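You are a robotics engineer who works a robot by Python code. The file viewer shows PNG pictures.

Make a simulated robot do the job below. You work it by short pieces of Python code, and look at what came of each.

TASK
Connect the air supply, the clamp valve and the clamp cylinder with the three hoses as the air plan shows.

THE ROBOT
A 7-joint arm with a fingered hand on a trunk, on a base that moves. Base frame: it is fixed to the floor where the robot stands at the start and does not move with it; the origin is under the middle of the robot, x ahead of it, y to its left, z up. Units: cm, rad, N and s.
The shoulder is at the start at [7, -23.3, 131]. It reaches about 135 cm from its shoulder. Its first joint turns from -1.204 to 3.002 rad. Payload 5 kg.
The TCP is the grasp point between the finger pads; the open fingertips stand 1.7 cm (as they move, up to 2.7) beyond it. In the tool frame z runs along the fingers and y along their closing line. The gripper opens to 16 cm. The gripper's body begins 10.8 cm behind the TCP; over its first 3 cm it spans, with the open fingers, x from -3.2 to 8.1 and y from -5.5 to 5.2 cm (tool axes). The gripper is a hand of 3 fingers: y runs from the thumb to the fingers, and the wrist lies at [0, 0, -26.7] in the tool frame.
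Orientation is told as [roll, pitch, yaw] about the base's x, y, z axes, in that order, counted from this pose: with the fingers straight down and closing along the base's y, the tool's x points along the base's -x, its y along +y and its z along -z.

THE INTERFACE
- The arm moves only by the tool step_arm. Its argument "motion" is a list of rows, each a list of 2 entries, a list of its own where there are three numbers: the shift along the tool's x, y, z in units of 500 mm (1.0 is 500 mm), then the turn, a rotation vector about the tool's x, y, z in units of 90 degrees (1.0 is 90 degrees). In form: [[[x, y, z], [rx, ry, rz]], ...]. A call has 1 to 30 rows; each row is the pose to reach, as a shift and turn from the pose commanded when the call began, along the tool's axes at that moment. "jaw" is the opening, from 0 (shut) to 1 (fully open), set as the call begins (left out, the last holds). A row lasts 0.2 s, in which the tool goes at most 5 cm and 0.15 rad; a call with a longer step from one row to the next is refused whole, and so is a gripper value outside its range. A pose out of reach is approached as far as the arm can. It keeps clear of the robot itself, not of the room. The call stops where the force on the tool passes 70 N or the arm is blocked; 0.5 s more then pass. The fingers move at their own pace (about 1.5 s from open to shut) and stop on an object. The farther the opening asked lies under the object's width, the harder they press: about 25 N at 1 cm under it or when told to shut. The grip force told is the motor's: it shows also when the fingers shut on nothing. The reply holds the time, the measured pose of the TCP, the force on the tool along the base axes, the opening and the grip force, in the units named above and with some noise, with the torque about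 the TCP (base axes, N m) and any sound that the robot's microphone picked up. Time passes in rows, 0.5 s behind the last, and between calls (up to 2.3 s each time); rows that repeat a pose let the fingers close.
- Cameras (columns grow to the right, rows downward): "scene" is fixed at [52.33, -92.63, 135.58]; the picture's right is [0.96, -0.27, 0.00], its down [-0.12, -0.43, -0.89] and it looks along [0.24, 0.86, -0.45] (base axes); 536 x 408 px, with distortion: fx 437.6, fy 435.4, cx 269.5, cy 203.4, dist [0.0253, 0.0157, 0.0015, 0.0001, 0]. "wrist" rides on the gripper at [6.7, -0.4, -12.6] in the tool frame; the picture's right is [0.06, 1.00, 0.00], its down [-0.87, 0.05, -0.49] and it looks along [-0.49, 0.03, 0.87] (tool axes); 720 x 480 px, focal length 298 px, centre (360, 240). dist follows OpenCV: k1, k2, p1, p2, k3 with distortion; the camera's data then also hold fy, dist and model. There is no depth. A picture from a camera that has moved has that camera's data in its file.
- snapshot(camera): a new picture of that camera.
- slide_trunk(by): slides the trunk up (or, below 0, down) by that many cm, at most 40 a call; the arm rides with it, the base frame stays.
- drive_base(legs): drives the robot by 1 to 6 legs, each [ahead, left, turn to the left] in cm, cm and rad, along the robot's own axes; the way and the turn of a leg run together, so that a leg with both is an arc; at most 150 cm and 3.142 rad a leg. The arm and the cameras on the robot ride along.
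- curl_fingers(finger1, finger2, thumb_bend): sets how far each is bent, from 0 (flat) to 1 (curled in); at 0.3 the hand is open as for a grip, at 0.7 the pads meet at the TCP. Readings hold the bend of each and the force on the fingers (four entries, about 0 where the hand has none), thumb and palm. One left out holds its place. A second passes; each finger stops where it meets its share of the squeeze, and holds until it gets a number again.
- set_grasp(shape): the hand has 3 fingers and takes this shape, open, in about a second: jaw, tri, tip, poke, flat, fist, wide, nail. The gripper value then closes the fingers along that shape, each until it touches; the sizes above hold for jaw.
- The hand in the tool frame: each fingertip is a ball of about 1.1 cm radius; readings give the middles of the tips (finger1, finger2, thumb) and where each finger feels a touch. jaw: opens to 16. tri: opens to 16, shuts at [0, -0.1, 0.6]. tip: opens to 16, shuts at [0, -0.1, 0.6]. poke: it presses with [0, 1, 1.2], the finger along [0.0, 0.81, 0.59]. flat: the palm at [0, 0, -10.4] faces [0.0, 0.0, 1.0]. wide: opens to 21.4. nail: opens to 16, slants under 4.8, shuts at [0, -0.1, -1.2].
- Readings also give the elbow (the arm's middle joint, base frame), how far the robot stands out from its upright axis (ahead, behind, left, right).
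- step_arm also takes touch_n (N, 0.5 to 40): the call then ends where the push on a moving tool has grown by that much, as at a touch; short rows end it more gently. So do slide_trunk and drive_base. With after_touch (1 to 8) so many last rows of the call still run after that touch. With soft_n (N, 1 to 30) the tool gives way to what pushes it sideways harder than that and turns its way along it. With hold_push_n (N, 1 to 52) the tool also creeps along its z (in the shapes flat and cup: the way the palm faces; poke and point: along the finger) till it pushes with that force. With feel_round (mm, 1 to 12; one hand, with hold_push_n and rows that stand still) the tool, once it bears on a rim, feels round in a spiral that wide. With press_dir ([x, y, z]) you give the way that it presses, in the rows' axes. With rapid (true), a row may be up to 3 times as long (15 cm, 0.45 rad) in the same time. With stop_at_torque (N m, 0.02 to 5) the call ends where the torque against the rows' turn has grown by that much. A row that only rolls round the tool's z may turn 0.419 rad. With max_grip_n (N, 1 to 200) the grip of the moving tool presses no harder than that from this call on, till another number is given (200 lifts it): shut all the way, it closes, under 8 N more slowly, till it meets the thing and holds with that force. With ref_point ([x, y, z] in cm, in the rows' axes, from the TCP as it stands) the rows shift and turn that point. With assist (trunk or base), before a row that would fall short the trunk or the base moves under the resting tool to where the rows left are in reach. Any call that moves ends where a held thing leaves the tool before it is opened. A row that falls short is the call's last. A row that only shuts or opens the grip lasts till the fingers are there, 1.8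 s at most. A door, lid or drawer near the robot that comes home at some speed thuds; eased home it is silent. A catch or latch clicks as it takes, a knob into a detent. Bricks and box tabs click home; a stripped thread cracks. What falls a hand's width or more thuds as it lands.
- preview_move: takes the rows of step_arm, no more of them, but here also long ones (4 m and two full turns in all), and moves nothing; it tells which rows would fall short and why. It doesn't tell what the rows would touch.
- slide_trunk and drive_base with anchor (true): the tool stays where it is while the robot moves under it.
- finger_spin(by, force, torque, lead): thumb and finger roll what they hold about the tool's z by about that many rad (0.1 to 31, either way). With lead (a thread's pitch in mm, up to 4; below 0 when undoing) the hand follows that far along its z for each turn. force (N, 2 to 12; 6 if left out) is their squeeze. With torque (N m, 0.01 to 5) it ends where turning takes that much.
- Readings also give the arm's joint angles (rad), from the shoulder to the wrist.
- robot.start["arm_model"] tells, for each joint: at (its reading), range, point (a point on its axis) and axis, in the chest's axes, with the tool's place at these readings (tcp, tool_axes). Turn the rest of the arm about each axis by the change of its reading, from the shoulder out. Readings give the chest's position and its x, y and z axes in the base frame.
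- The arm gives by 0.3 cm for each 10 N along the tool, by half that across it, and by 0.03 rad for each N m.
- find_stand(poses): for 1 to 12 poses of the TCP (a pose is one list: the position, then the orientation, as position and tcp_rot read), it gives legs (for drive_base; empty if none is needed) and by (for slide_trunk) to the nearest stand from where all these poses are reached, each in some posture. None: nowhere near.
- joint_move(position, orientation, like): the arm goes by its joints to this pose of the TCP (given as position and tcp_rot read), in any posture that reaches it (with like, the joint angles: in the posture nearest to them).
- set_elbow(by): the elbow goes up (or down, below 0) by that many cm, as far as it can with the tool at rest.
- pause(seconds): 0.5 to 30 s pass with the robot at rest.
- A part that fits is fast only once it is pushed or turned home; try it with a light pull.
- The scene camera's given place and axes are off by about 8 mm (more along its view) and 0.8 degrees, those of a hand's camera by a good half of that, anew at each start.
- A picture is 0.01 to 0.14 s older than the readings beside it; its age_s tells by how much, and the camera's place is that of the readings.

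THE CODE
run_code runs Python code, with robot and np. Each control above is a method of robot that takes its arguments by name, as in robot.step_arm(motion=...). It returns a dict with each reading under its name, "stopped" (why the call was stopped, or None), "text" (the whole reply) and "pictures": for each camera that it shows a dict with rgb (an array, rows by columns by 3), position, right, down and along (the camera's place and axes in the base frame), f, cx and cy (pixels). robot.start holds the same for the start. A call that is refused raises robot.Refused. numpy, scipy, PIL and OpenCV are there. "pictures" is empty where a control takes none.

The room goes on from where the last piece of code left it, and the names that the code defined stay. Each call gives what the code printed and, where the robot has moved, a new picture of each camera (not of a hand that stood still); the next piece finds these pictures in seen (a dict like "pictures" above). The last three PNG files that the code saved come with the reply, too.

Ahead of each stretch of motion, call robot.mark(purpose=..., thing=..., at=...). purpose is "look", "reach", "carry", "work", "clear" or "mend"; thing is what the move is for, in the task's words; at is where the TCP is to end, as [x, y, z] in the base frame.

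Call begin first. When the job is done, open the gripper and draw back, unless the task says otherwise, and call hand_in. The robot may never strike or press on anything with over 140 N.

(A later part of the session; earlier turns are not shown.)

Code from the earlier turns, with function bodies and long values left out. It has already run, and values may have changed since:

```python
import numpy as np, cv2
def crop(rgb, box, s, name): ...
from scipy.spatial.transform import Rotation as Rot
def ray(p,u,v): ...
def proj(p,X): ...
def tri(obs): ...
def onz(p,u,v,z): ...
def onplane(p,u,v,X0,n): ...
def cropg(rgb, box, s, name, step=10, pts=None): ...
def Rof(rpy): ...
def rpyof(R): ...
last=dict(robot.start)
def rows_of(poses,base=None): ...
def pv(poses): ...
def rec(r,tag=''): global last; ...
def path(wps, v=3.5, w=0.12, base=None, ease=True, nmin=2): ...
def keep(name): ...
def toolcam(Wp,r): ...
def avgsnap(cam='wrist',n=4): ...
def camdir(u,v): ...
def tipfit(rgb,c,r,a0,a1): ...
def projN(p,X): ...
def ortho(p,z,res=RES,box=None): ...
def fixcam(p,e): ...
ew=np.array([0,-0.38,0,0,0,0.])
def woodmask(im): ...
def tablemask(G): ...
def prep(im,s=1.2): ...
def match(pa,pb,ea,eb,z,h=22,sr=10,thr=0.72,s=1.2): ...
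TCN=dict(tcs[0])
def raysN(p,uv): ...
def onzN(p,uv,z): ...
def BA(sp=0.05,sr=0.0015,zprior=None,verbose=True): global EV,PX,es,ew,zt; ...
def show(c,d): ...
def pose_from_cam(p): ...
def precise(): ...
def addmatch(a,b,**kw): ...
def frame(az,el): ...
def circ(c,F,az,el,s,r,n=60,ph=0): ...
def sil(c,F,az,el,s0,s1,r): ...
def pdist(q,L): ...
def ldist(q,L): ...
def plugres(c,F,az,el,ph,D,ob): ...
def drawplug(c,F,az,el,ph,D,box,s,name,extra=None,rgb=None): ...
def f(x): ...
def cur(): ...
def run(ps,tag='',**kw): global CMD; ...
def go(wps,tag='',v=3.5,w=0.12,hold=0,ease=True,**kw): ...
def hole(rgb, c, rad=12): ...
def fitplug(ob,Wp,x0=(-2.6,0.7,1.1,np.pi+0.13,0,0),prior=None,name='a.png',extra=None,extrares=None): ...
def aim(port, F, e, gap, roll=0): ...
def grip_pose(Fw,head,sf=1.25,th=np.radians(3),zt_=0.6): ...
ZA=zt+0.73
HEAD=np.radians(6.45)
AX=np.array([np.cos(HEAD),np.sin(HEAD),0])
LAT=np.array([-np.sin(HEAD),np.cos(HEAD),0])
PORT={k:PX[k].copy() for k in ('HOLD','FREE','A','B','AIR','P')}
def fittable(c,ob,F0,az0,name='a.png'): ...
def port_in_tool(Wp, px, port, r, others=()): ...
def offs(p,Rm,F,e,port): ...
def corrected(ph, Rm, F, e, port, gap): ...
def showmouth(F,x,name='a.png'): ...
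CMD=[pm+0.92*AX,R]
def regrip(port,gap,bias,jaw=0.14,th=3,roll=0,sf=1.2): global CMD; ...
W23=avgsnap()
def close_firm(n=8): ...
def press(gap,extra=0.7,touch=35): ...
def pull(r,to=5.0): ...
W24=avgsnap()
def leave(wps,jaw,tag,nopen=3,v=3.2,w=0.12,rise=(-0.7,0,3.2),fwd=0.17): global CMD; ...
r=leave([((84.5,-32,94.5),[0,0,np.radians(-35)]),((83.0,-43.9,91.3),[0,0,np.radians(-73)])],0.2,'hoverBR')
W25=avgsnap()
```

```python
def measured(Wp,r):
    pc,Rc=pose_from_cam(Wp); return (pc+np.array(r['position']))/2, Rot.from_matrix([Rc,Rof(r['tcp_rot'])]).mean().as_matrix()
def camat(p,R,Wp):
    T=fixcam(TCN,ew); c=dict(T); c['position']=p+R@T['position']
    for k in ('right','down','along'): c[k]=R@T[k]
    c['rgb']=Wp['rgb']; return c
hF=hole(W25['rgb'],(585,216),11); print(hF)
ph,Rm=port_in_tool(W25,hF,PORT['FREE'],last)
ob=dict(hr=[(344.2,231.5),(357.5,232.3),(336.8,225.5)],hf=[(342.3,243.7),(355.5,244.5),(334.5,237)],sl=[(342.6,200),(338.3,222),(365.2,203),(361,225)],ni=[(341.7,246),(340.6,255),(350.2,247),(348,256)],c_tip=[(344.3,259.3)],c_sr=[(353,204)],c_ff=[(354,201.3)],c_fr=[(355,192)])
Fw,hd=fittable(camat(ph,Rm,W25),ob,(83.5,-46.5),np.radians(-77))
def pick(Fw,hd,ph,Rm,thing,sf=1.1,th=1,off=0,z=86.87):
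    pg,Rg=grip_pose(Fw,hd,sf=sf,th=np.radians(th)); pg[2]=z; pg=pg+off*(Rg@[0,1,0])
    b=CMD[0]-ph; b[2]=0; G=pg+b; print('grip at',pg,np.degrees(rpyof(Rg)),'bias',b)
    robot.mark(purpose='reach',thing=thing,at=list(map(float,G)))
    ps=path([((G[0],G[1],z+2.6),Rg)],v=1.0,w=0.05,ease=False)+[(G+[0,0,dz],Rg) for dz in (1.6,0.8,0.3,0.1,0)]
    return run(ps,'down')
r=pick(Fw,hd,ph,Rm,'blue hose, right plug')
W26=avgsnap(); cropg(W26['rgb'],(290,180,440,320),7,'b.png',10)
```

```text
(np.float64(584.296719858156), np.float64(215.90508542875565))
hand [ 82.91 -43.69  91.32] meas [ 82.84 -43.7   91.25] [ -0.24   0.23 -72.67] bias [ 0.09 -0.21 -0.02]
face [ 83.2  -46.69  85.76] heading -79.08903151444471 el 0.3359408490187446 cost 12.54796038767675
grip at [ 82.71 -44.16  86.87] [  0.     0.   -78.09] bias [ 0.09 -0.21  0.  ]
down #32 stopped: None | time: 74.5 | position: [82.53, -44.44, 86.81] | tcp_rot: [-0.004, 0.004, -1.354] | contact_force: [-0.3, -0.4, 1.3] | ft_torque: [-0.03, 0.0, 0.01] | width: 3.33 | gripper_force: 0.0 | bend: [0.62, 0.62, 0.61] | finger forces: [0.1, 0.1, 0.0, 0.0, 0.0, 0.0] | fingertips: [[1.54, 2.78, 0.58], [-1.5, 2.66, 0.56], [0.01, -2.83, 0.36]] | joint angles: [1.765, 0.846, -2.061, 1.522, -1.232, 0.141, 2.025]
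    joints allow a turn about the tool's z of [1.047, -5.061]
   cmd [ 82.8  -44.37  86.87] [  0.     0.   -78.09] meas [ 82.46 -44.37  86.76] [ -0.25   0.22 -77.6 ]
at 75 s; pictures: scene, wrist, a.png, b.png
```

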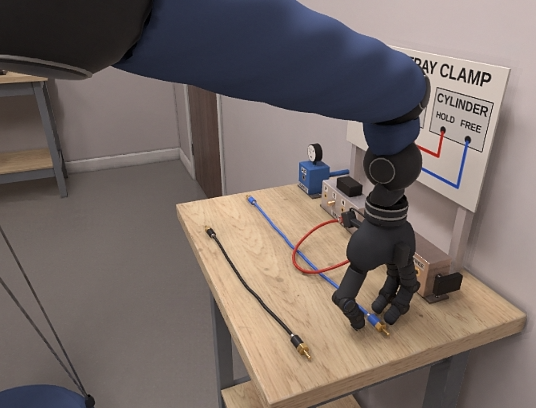

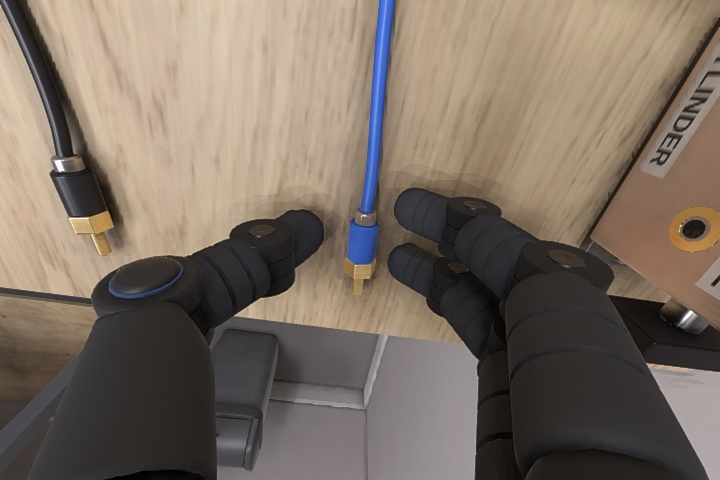

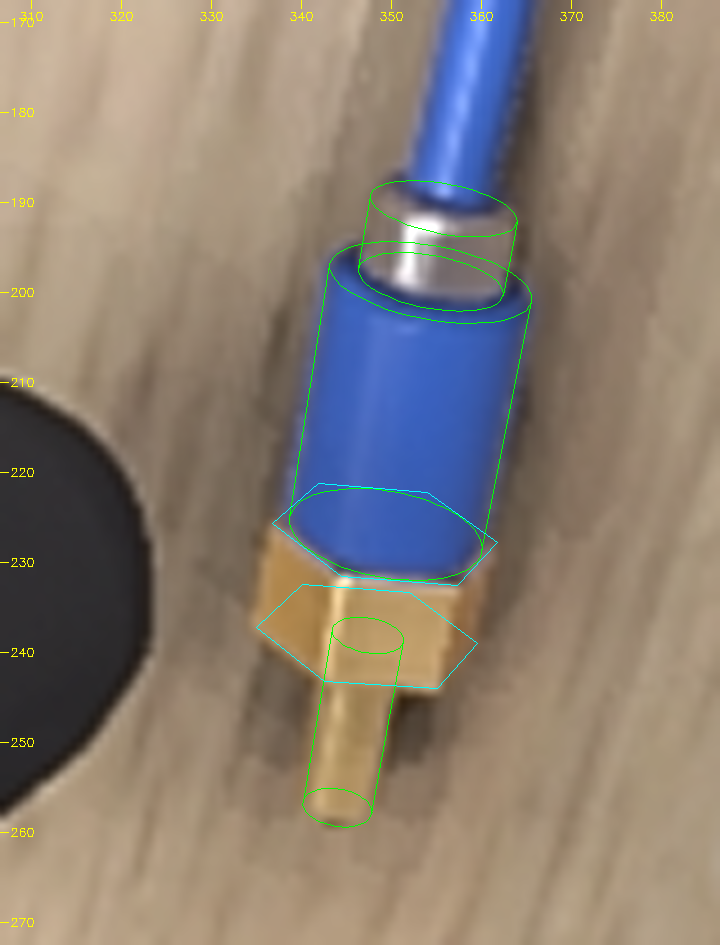

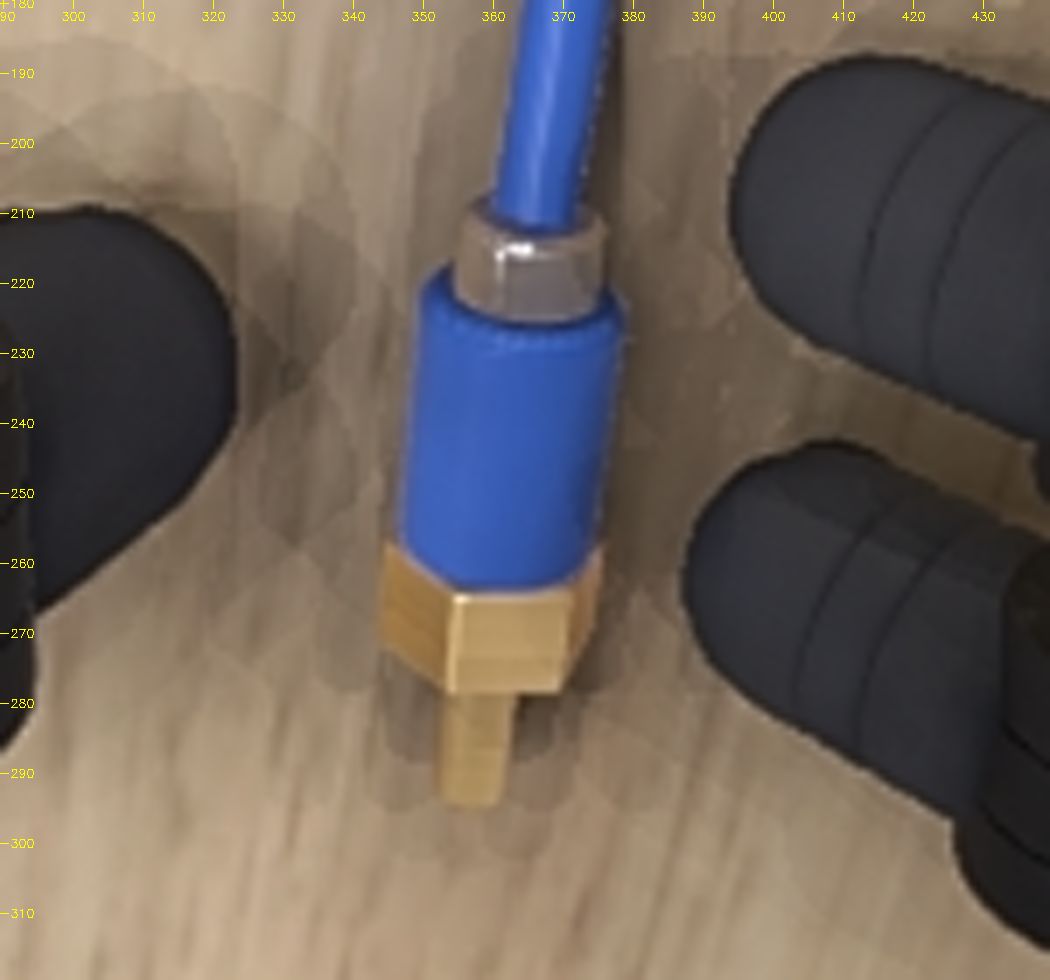

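```python
def grab(n=10):
    p,R=cur(); return run([(p,R)]*n,'close',jaw=0)
r=grab()
if r['gripper_force']>3:
    Fn=np.array([-2.45,0.05,1.07]); en=np.array([-np.cos(0.05),np.sin(0.05),0])
    pt,Rt=aim(PORT['FREE'],Fn,en,2.0); pt=pt+[0.2,-0.15,0.03]
    robot.mark(purpose='carry',thing='blue hose, right plug to FREE',at=list(map(float,pt)))
    p,R=cur()
    r=go([(p+[0,0,1.5],R),((84.3,-42,90.6),[0,0,np.radians(-40)]),(pt,Rt)],'preFREE',v=1.8,w=0.11)
W27=avgsnap(); cropg(W27['rgb'],(315,195,400,340),7,'b.png',10)
```

```text
close #33 stopped: None | time: 77.8 | position: [82.56, -44.32, 86.95] | tcp_rot: [-0.002, 0.004, -1.354] | contact_force: [-0.5, 0.8, 3.4] | ft_torque: [0.01, -0.01, -0.05] | width: 0.43 | gripper_force: 5.0 | bend: [0.69, 0.68, 0.68] | finger forces: [1.3, 4.1, 0.0, 0.0, 7.6, 0.0] | fingertips: [[1.47, 1.23, 0.72], [-1.51, 1.3, 0.72], [-0.09, -1.45, 0.51]] | joint angles: [1.765, 0.845, -2.061, 1.522, -1.232, 0.141, 2.025]
    mean force [0.01, 0.11, 1.17]
    touch [[0.96, 0.5, 0.97], [-1.38, 0.53, 0.98], [-0.09, -0.71, 0.87]]
    joints allow a turn about the tool's z of [1.047, -5.061]
   cmd [ 82.8  -44.37  86.87] [  0.     0.   -78.09] meas [ 82.48 -44.37  86.89] [ -0.17   0.16 -77.67]
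preFREE #34 stopped: None | time: 81.4 | position: [87.61, -39.56, 90.51] | tcp_rot: [0.003, 0.003, 0.067] | contact_force: [-0.1, 0.8, -0.2] | ft_torque: [0.02, 0.02, 0.01] | width: 0.5 | gripper_force: 4.7 | bend: [0.69, 0.68, 0.68] | finger forces: [1.0, 2.5, 0.0, 0.0, 5.5, 0.1] | fingertips: [[1.47, 1.23, 0.72], [-1.51, 1.3, 0.72], [-0.05, -1.64, 0.52]] | joint angles: [1.871, 0.695, -2.211, 1.442, -1.155, 0.279, 0.665]
    touch [[1.03, 0.47, 1.06], [-1.38, 0.5, 0.97], [-0.09, -0.67, 0.87]]
    joints allow a turn about the tool's z of [2.443, -3.665]
   cmd [ 87.83 -39.8   90.63] [0.   0.   3.59] meas [ 87.59 -39.59  90.45] [0.16 0.09 3.85]
at 81 s; pictures: scene, wrist, b.png
```

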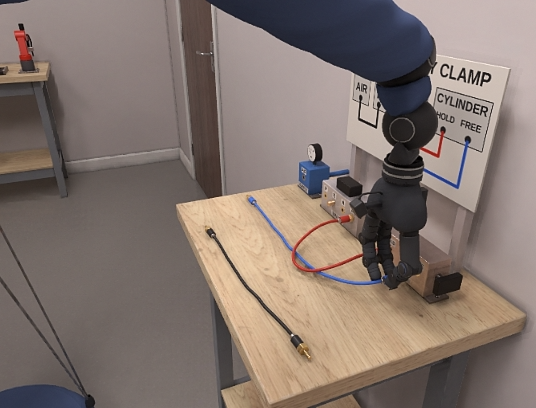

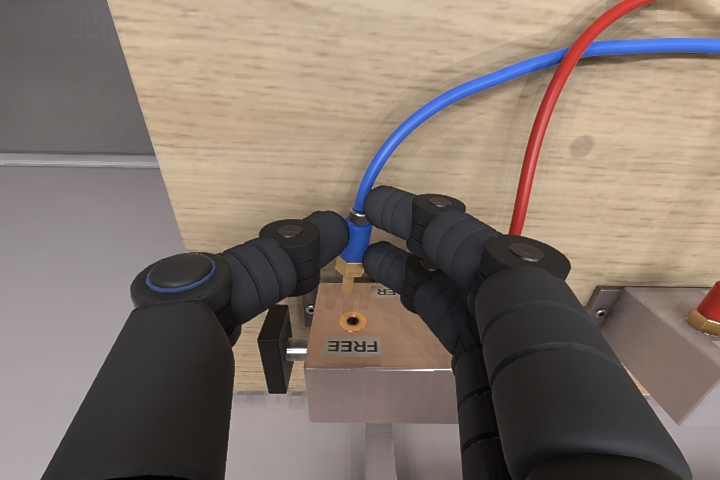

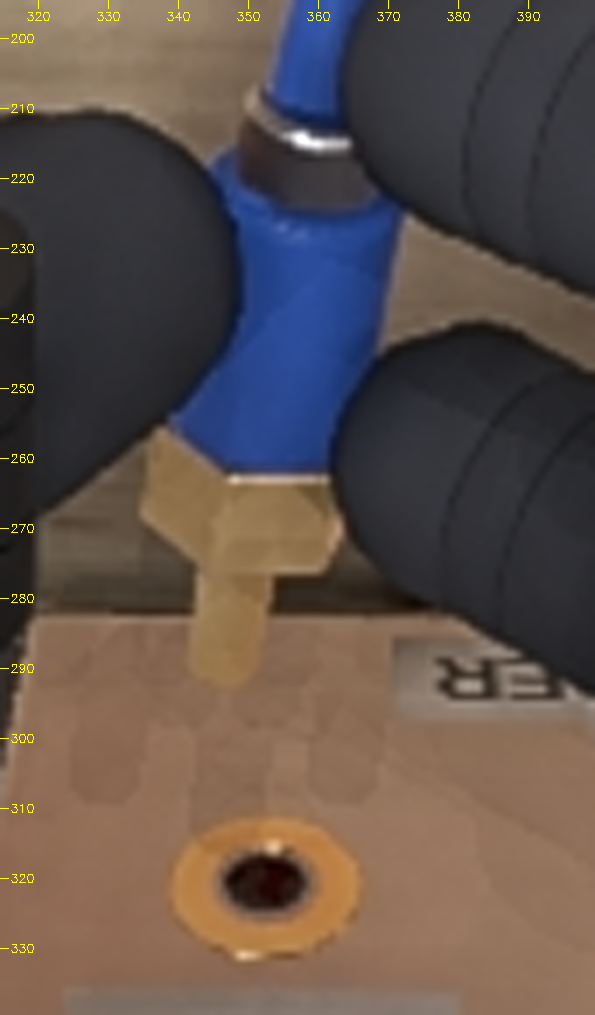

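```python
ob=dict(hr=[(346.8,263),(337.3,255.3)],hf=[(344.7,276.3),(334.3,267.3),(360,276.5)],sl=[(372,226),(369.3,240),(338.6,253.5),(345,218)],ni=[(342.7,278),(341.4,288),(353.4,279),(351.6,288.5)],c_tip=[(346.5,292.7)],c_ff=[(358,224.5)],c_fr=[(359,214.5)],c_sr=[(357,227.5)],fe=[(349,212)])
F,e,x=fitplug(ob,W27,x0=(-2.3,-0.3,1.1,np.pi+0.12,0,0),prior=(1.12,0.08,0.05))
hF=hole(W27['rgb'],(352.3,320.5),9); print(hF)
ph,Rm=port_in_tool(W27,hF,PORT['FREE'],last); d=offs(ph,Rm,F,e,PORT['FREE'])
```

```text
face [-2.35 -0.3   1.12] tip [-3.91 -0.46  1.14] yaw 5.7 el(down+) 0.5 sd [0.05 0.01 0.06] [0.27 0.67] cost 13.6
(np.float64(352.3625942834458), np.float64(320.67407701468835))
hand [ 87.59 -39.48  90.47] meas [ 87.59 -39.59  90.45] [0.16 0.09 3.85] bias [ 0.24 -0.33  0.16]
axial 2.16 lat 0.38 z 0.21 | plug heading err -8.3 deg, elev -0.6 deg
at 81 s; pictures: a.png
```

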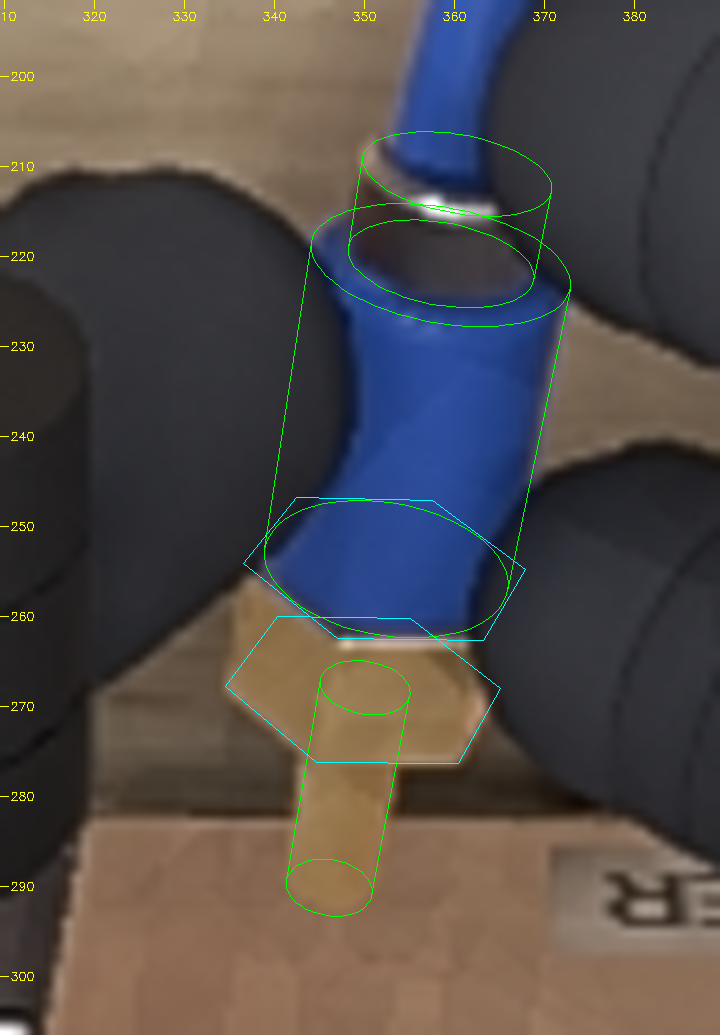

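```python
def tomouth(ph,Rm,F,e,port,thing,gap=0.3):
    p1,R1=corrected(ph,Rm,F,e,port,gap)
    robot.mark(purpose='work',thing=thing,at=list(map(float,p1+1.9*AX)))
    ps=path([(p1-0.9*AX,R1)],v=0.7,w=0.07,ease=False)+[(p1-0.35*AX,R1),(p1,R1)]
    return run(ps,'mouth')
r=tomouth(ph,Rm,F,e,PORT['FREE'],'blue hose, right plug into FREE')
W28=showmouth(F,x)
```

```text
mouth #35 stopped: None | time: 82.9 | position: [89.23, -39.63, 90.64] | tcp_rot: [-0.001, -0.012, 0.213] | contact_force: [0.4, 0.1, 0.2] | ft_torque: [0.03, -0.01, -0.03] | width: 0.5 | gripper_force: 5.2 | bend: [0.69, 0.68, 0.68] | finger forces: [1.2, 2.5, 0.0, 0.0, 5.4, 0.0] | fingertips: [[1.47, 1.23, 0.72], [-1.51, 1.3, 0.72], [-0.05, -1.64, 0.52]] | joint angles: [1.85, 0.681, -2.182, 1.395, -1.168, 0.276, 0.492]
    touch [[1.01, 0.49, 1.01], [-1.37, 0.53, 1.06], [-0.09, -0.67, 0.84]]
    joints allow a turn about the tool's z of [2.618, -3.665]
   cmd [ 89.64 -39.78  90.8 ] [-0.01 -0.64 11.86] meas [ 89.3  -39.64  90.67] [-0.03 -0.69 12.2 ]
tip px 346.0378838817765 290.0419607842578 [[345.7, 292.1], [345.3, 294.1], [345.0, 296.0]]
at 83 s; pictures: scene, wrist, a.png, b.png
```

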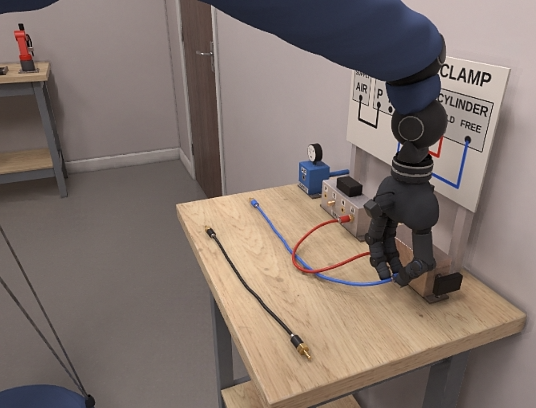

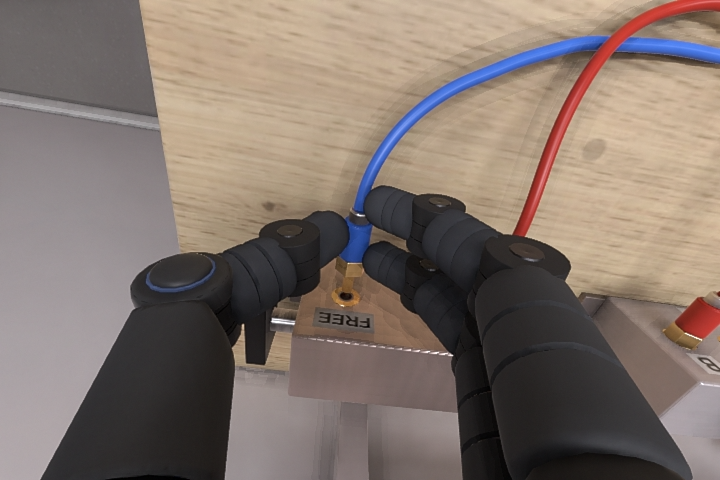

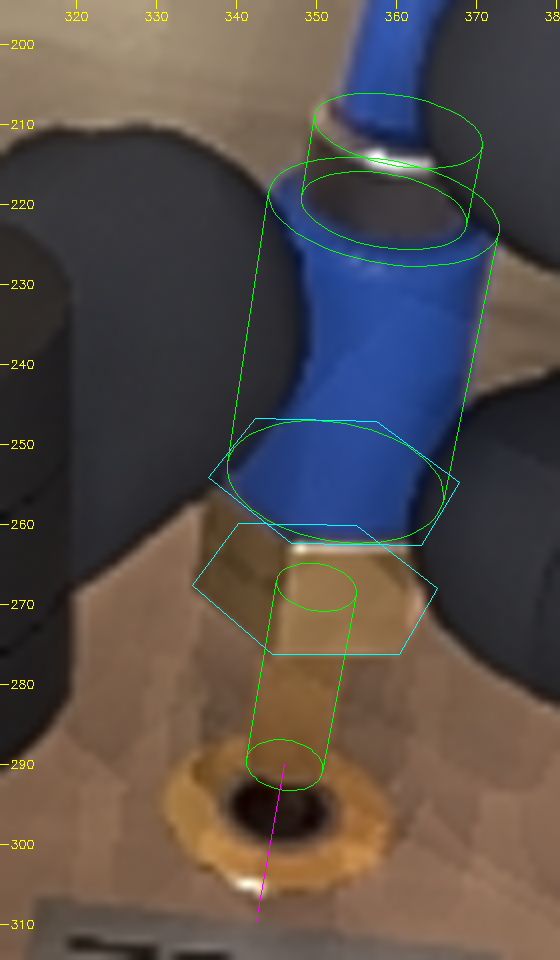

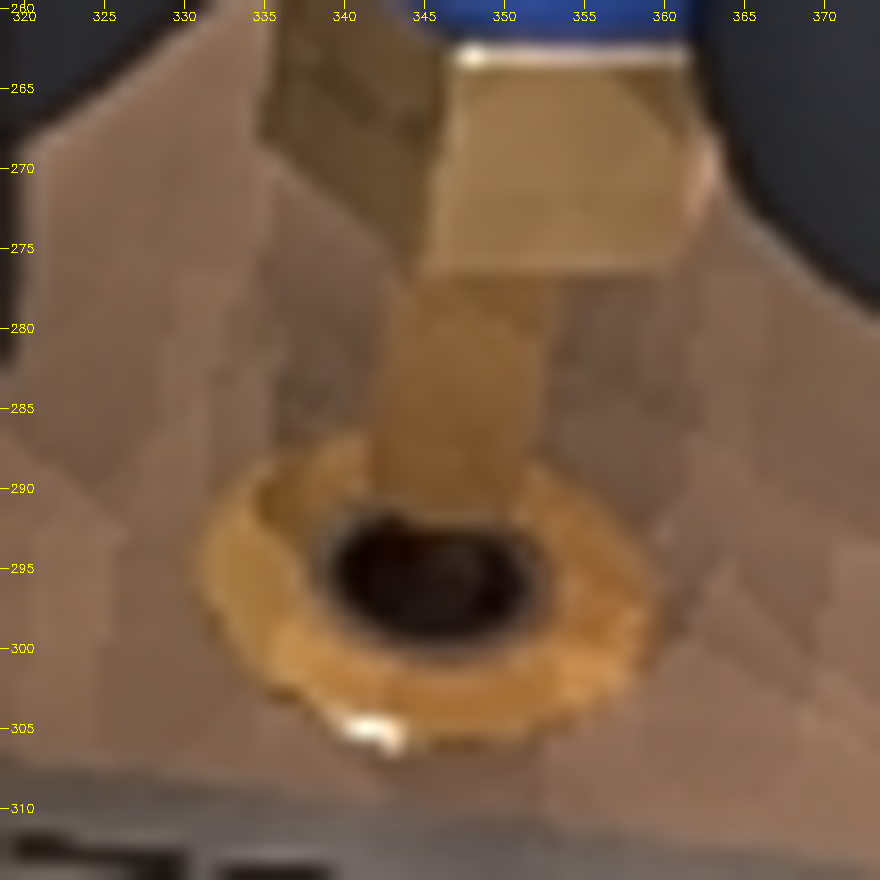

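```python
def slide(L,lat=0,dz=0,touch=7.5):
    global CMD
    p,R=cur(); pm=p+lat*LAT+[0,0,dz]; n=int(np.ceil((L-0.15)/0.22))
    al=np.r_[0.15,np.linspace(0.15,L,n+1)[1:]]
    r=run([(pm+a*AX,R) for a in al],'insert',touch_n=touch)
    return r,pm,R
r,pm,R=slide(1.48)
W29=showmouth(F,x)
```

```text
insert #36 stopped: None | time: 84.8 | position: [90.63, -39.55, 90.74] | tcp_rot: [0.001, -0.01, 0.213] | contact_force: [-5.0, 0.1, 0.5] | ft_torque: [0.0, 0.01, 0.0] | width: 0.51 | gripper_force: 4.4 | bend: [0.69, 0.68, 0.68] | finger forces: [1.8, 3.5, 0.1, 0.1, 5.1, 0.1] | fingertips: [[1.47, 1.23, 0.72], [-1.36, 1.44, 0.69], [-0.05, -1.64, 0.52]] | joint angles: [1.838, 0.656, -2.182, 1.342, -1.171, 0.295, 0.469]
    touch [[1.02, 0.54, 1.06], [-1.54, 0.56, 0.9], [-0.08, -0.77, 0.93]]
    joints allow a turn about the tool's z of [2.618, -3.491]
   cmd [ 91.11 -39.62  90.8 ] [-0.01 -0.64 11.86] meas [ 90.66 -39.54  90.7 ] [ 0.11 -0.53 12.22]
tip px 346.0378838817765 290.0419607842578 [[345.7, 292.1], [345.3, 294.1], [345.0, 296.0]]
at 85 s; pictures: scene, wrist, a.png, b.png
```

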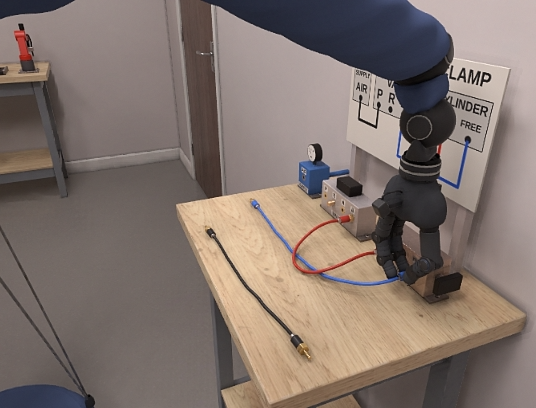

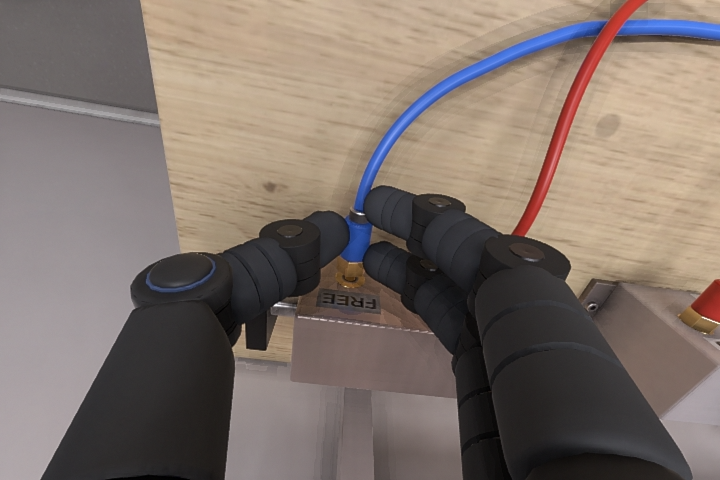

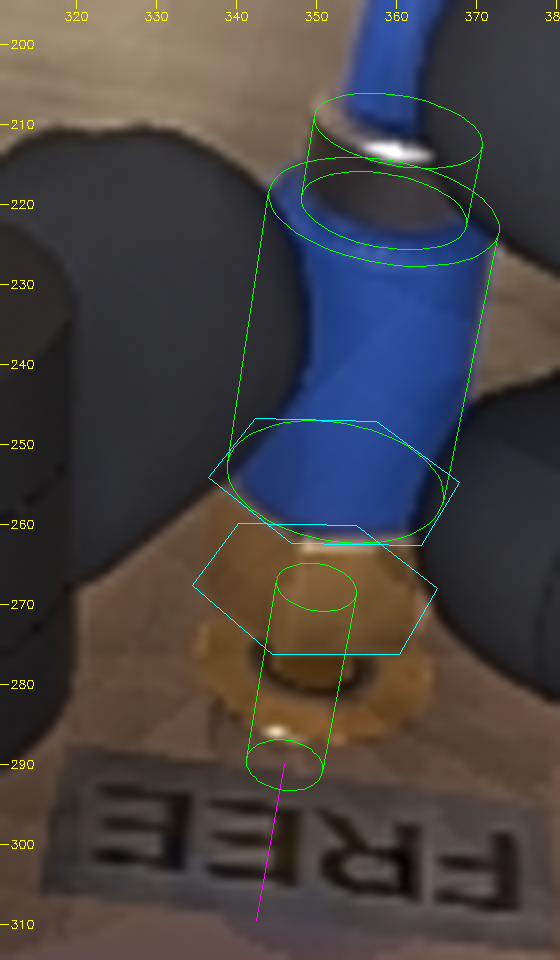

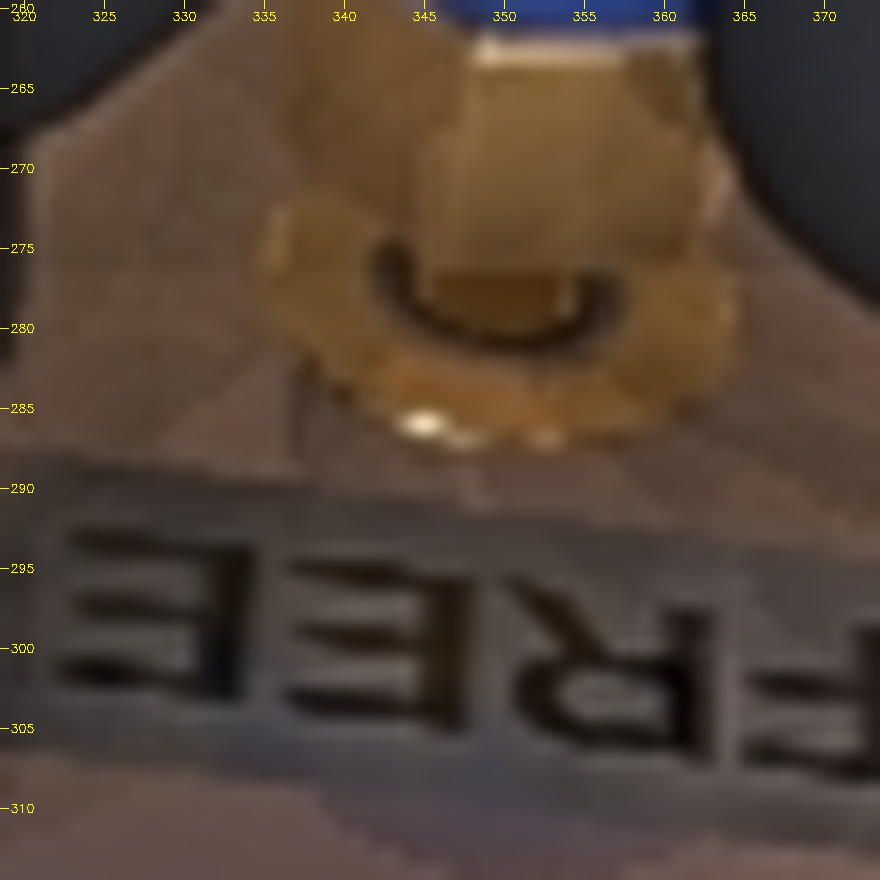

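```python
r=regrip(PORT['FREE'],0.62,np.array([0.3,-0.12,0.09]))
W30=avgsnap(); cropg(W30['rgb'],(290,180,440,320),7,'b.png',10)
```

```text
regrip #37 stopped: None | time: 86.1 | position: [90.47, -39.55, 90.05] | tcp_rot: [0.0, -0.002, 0.165] | contact_force: [-0.3, 0.1, 0.5] | ft_torque: [0.0, -0.01, -0.02] | width: 2.34 | gripper_force: 0.0 | bend: [0.64, 0.64, 0.64] | finger forces: [0.1, 0.1, 0.2, 0.0, 0.0, 0.0] | fingertips: [[1.52, 2.15, 0.6], [-1.48, 2.19, 0.54], [-0.01, -2.2, 0.58]] | joint angles: [1.827, 0.656, -2.173, 1.342, -1.178, 0.288, 0.517]
    joints allow a turn about the tool's z of [2.618, -3.665]
   cmd [ 90.71 -39.53  90.17] [0.   0.   9.45] meas [ 90.44 -39.49  90.09] [-0.01 -0.09  9.49]
at 86 s; pictures: scene, wrist, b.png
```

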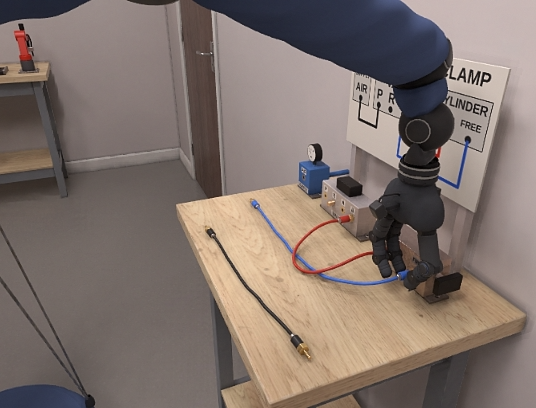

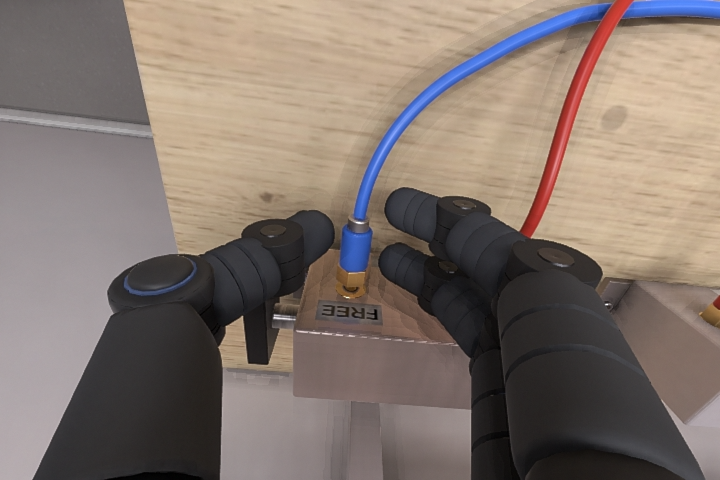

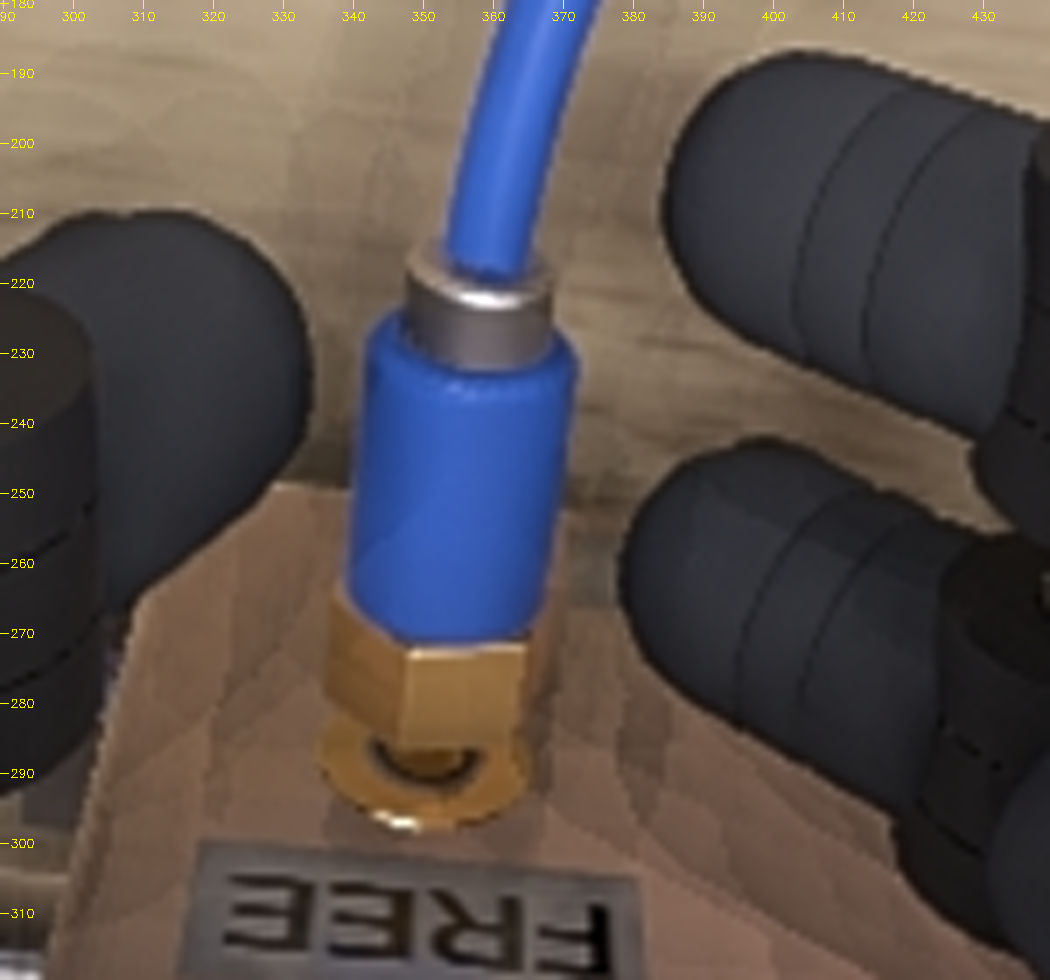

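```python
def close_firm(n=8,d=(0,0,0)):
    p,R=cur(); r=run([(p+np.array(d),R)]*n,'close',jaw=0)
    for i in range(2):
        if r['gripper_force']>18: break
        r=rec(robot.pause(seconds=0.5),'wait')
    return r
def seat(gap,thing,d=(0,0,0)):
    r=close_firm(d=d)
    if r['gripper_force']>18:
        r=press(gap)
        if r.get('heard'):
            robot.mark(purpose='work',thing=thing,at=list(map(float,CMD[0]-0.9*AX)))
            r=pull(r)
    return r
r=seat(0.66,'blue hose, light pull at FREE',-0.13*AX)
W31=avgsnap(); cropg(W31['rgb'],(290,180,440,320),7,'b.png',10)
Sx=avgsnap('scene'); Sc=fixcam(Sx,es); cropg(Sx['rgb'],(230,180,330,280),9,'c.png',10)
```

```text
close #38 stopped: None | time: 88.1 | position: [90.4, -39.4, 89.99] | tcp_rot: [0.0, 0.0, 0.165] | contact_force: [-0.3, 0.6, -0.5] | ft_torque: [0.01, 0.06, -0.02] | width: 0.59 | gripper_force: 24.8 | bend: [0.7, 0.69, 0.67] | finger forces: [4.9, 10.2, 0.0, 0.0, 23.1, 0.0] | fingertips: [[1.46, 0.9, 0.69], [-1.5, 1.26, 0.55], [0.01, -1.64, 0.51]] | joint angles: [1.827, 0.656, -2.171, 1.342, -1.18, 0.288, 0.518]
    mean force [-0.64, 0.4, 0.25]
    touch [[0.85, 0.3, 0.69], [-1.42, 0.43, 0.6], [-0.01, -0.92, 0.62]]
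    joints allow a turn about the tool's z of [2.618, -3.665]
   cmd [ 90.58 -39.54  90.17] [0.   0.   9.45] meas [ 90.41 -39.44  90.01] [-0.02  0.02  9.46]
press #39 stopped: None | time: 90.3 | position: [91.17, -39.39, 90.12] | tcp_rot: [-0.002, 0.011, 0.164] | contact_force: [-20.9, -2.4, 2.6] | ft_torque: [0.0, 0.14, -0.12] | width: 0.51 | gripper_force: 25.1 | bend: [0.7, 0.69, 0.67] | finger forces: [10.0, 10.3, 0.0, 0.0, 24.4, 0.1] | fingertips: [[1.46, 0.9, 0.69], [-1.53, 1.43, 0.62], [0.01, -1.64, 0.51]] | joint angles: [1.817, 0.634, -2.173, 1.299, -1.19, 0.309, 0.501]
    touch [[1.02, 0.42, 0.69], [-1.42, 0.52, 0.57], [-0.05, -0.77, 0.63]]
    joints allow a turn about the tool's z of [2.618, -3.665]
    heard snap
   cmd [ 91.94 -39.39  90.17] [0.   0.   9.45] meas [ 91.18 -39.38  90.06] [-0.14  0.59  9.37]
pull #40 stopped: None | time: 91.4 | position: [91.07, -39.41, 89.99] | tcp_rot: [-0.001, 0.0, 0.166] | contact_force: [4.6, 0.7, 0.2] | ft_torque: [0.01, 0.01, -0.04] | width: 0.5 | gripper_force: 24.9 | bend: [0.7, 0.69, 0.67] | finger forces: [4.5, 9.7, 0.0, 0.0, 23.1, 0.0] | fingertips: [[1.46, 0.9, 0.69], [-1.53, 1.43, 0.62], [0.01, -1.64, 0.51]] | joint angles: [1.824, 0.649, -2.168, 1.326, -1.183, 0.29, 0.511]
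    mean force [4.01, 0.52, -0.09]
    touch [[0.91, 0.38, 0.84], [-1.46, 0.61, 0.69], [-0.01, -0.82, 0.62]]
    joints allow a turn about the tool's z of [2.618, -3.665]
   cmd [ 91.06 -39.49  90.17] [0.   0.   9.45] meas [ 91.02 -39.42  90.01] [-0.07 -0.02  9.49]
at 91 s; pictures: scene, wrist, b.png, c.png
```

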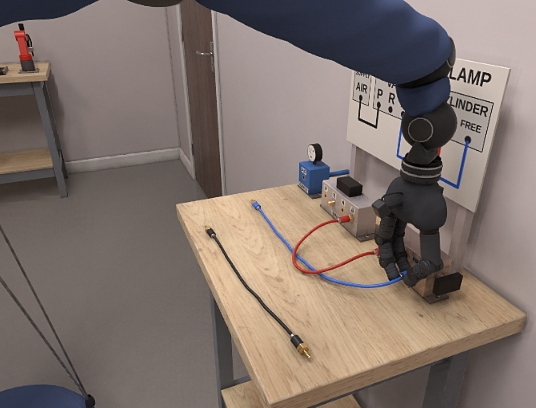

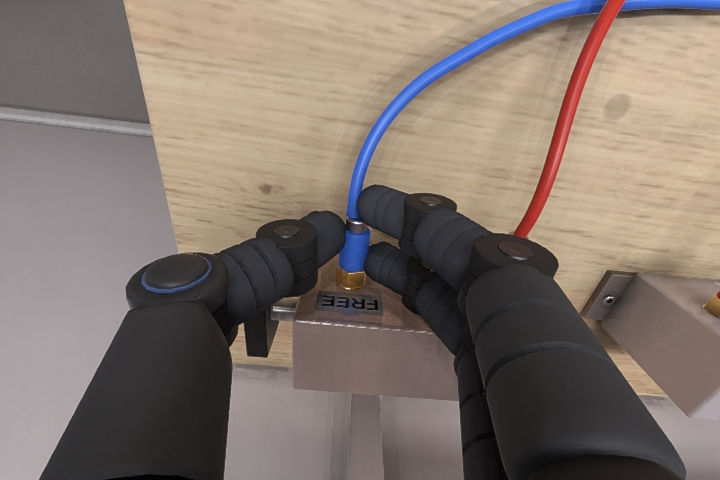

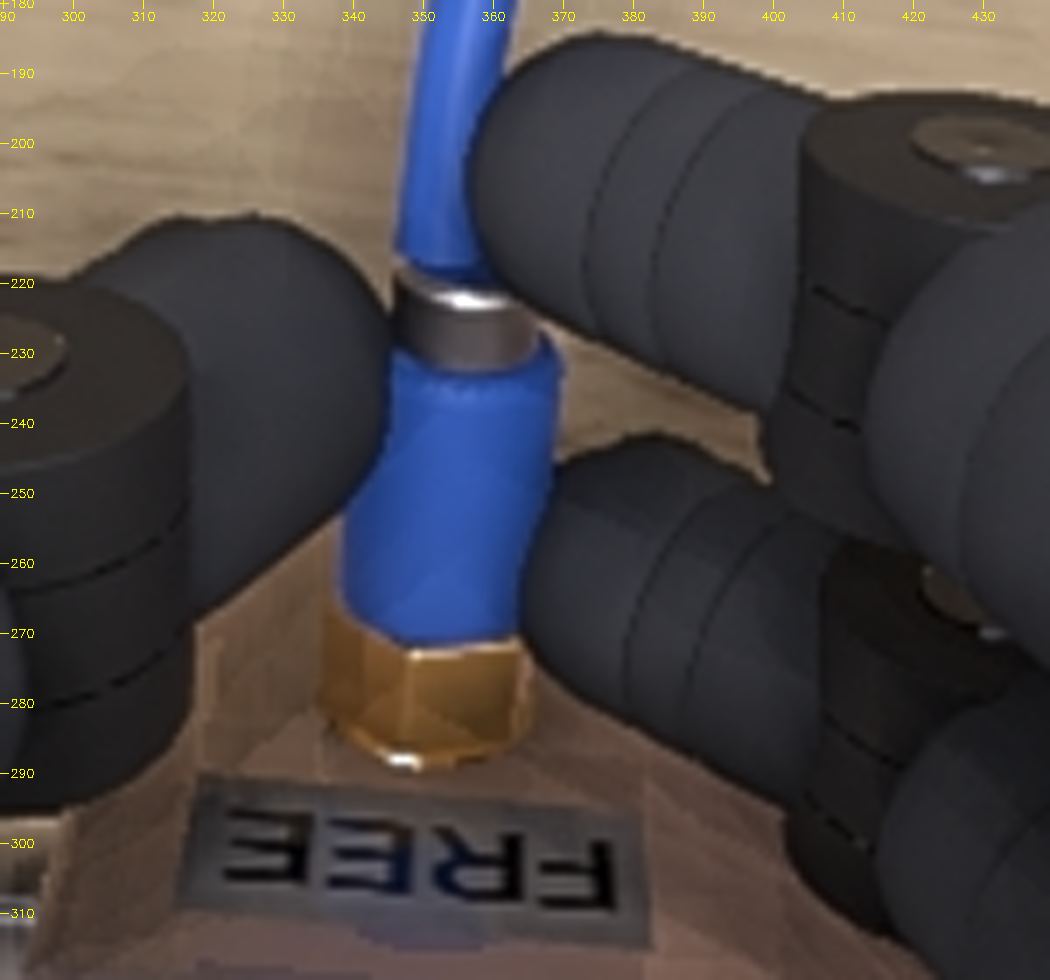

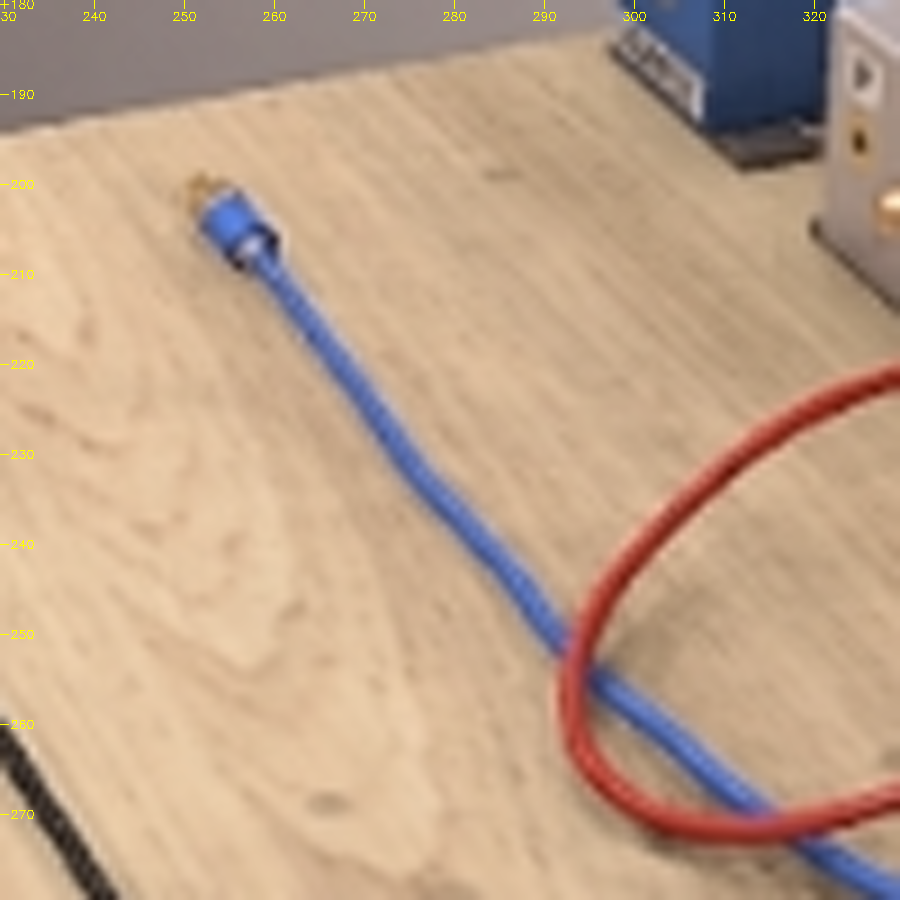

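```python
a=onz(Sc,257.7,206.7,ZA+0.1); b=onz(Sc,251.5,199.5,ZA); hd0=np.arctan2(*(b-a)[1::-1]); print(a,b,np.degrees(hd0))
c_=a+0.7*np.array([np.cos(hd0),np.sin(hd0),0])
robot.mark(purpose='reach',thing='blue hose, left plug',at=[float(c_[0]),float(c_[1]),86.9])
r=leave([((81,-20,95.5),[0,0,np.radians(52)]),((c_[0]+0.2,c_[1],91.3),[0,0,hd0+np.radians(1)])],0.2,'hoverBL',v=3.8,w=0.13)
W32=avgsnap(); cropg(W32['rgb'],(320,160,400,270),9,'a.png',10)
```

```text
[74.58 -0.19 85.83] [74.09  4.33 85.73] 96.1671318327391
18
hoverBL #41 stopped: None | time: 95.4 | position: [74.42, 0.53, 91.16] | tcp_rot: [0.005, 0.006, 1.7] | contact_force: [0.5, -0.6, -0.3] | ft_torque: [-0.04, 0.01, 0.01] | width: 3.31 | gripper_force: 0.1 | bend: [0.62, 0.62, 0.62] | finger forces: [0.0, 0.0, 0.0, 0.0, 0.0, 0.1] | fingertips: [[1.47, 2.71, 0.53], [-1.49, 2.68, 0.55], [0.0, -2.88, 0.5]] | joint angles: [1.895, 0.262, -2.122, 1.759, -1.066, 0.222, -0.234]
    joints allow a turn about the tool's z of [3.316, -2.967]
   cmd [74.71  0.51 91.3 ] [ 0.    0.   97.17] meas [74.47  0.51 91.12] [ 0.23  0.33 97.41]
at 95 s; pictures: scene, wrist, a.png
```

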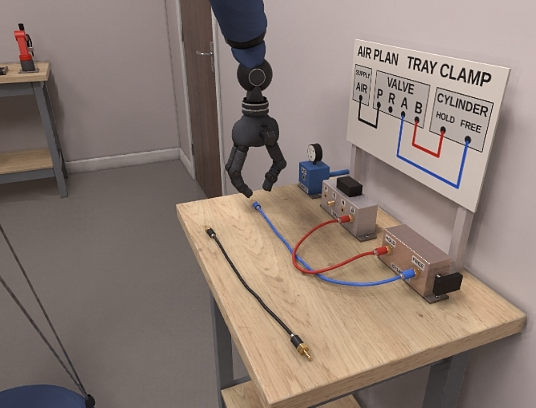

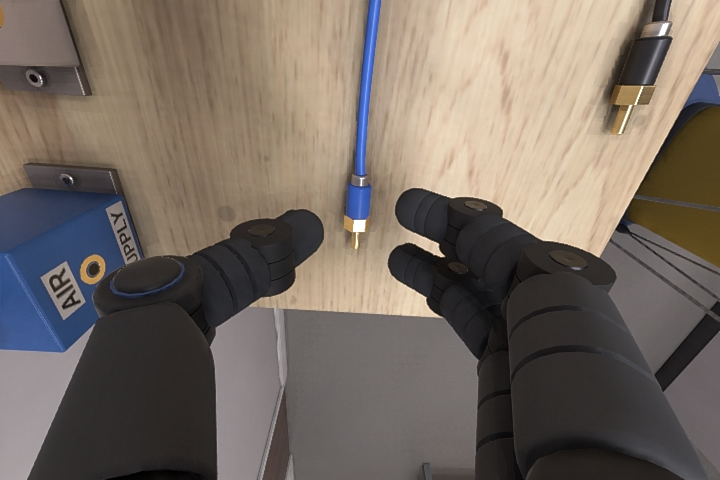

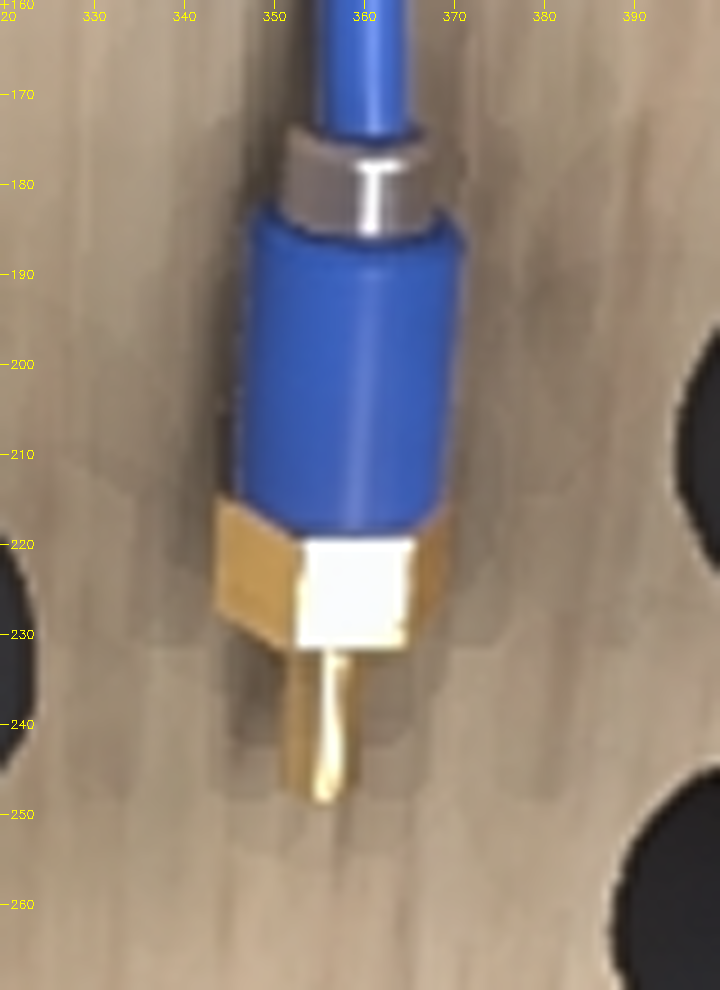

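```python
hA_=hole(W32['rgb'],(92,269),11); print(hA_)
ph,Rm=port_in_tool(W32,hA_,PORT['AIR'],last)
ob=dict(hr=[(353,219.3),(365.8,219.3),(343.7,214.5)],hf=[(352.3,231.5),(365,231.5),(343.3,226.7)],sl=[(347.3,188),(345.5,210),(371,189),(369,210)],ni=[(351.2,234),(350.8,245),(360,234),(359.2,245)],c_tip=[(355,249)],c_sr=[(359,189)],c_ff=[(360,186)],c_fr=[(360,177)])
Fw,hd=fittable(camat(ph,Rm,W32),ob,(74.3,3),np.radians(97))
r=pick(Fw,hd,ph,Rm,'blue hose, left plug',sf=1.1,z=86.95)
W33=avgsnap(); cropg(W33['rgb'],(290,180,440,320),7,'b.png',10)
```

```text
(np.float64(92.55091151064684), np.float64(269.03191542788267))
hand [74.42  0.55 91.11] meas [74.47  0.51 91.12] [ 0.23  0.33 97.41] bias [ 0.29 -0.04  0.19]
face [74.17  2.68 85.7 ] heading 96.12314336875204 el 5.6274540766511745 cost 78.23076657679752
grip at [74.45  0.13 86.95] [ 0.    0.   97.12] bias [ 0.29 -0.04  0.  ]
down #42 stopped: None | time: 97.1 | position: [74.16, 0.16, 86.96] | tcp_rot: [0.005, 0.001, 1.698] | contact_force: [0.3, -0.8, -0.1] | ft_torque: [-0.01, 0.04, 0.0] | width: 3.31 | gripper_force: 0.1 | bend: [0.62, 0.62, 0.62] | finger forces: [0.0, 0.0, 0.1, 0.1, 0.0, 0.0] | fingertips: [[1.47, 2.71, 0.53], [-1.49, 2.68, 0.55], [0.0, -2.88, 0.5]] | joint angles: [1.841, 0.262, -2.14, 1.747, -1.044, 0.171, -0.241]
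    joints allow a turn about the tool's z of [3.316, -2.967]
   cmd [74.73  0.09 86.95] [ 0.    0.   97.12] meas [74.2   0.16 86.96] [ 0.3   0.09 97.26]
at 97 s; pictures: scene, wrist, a.png, b.png
```

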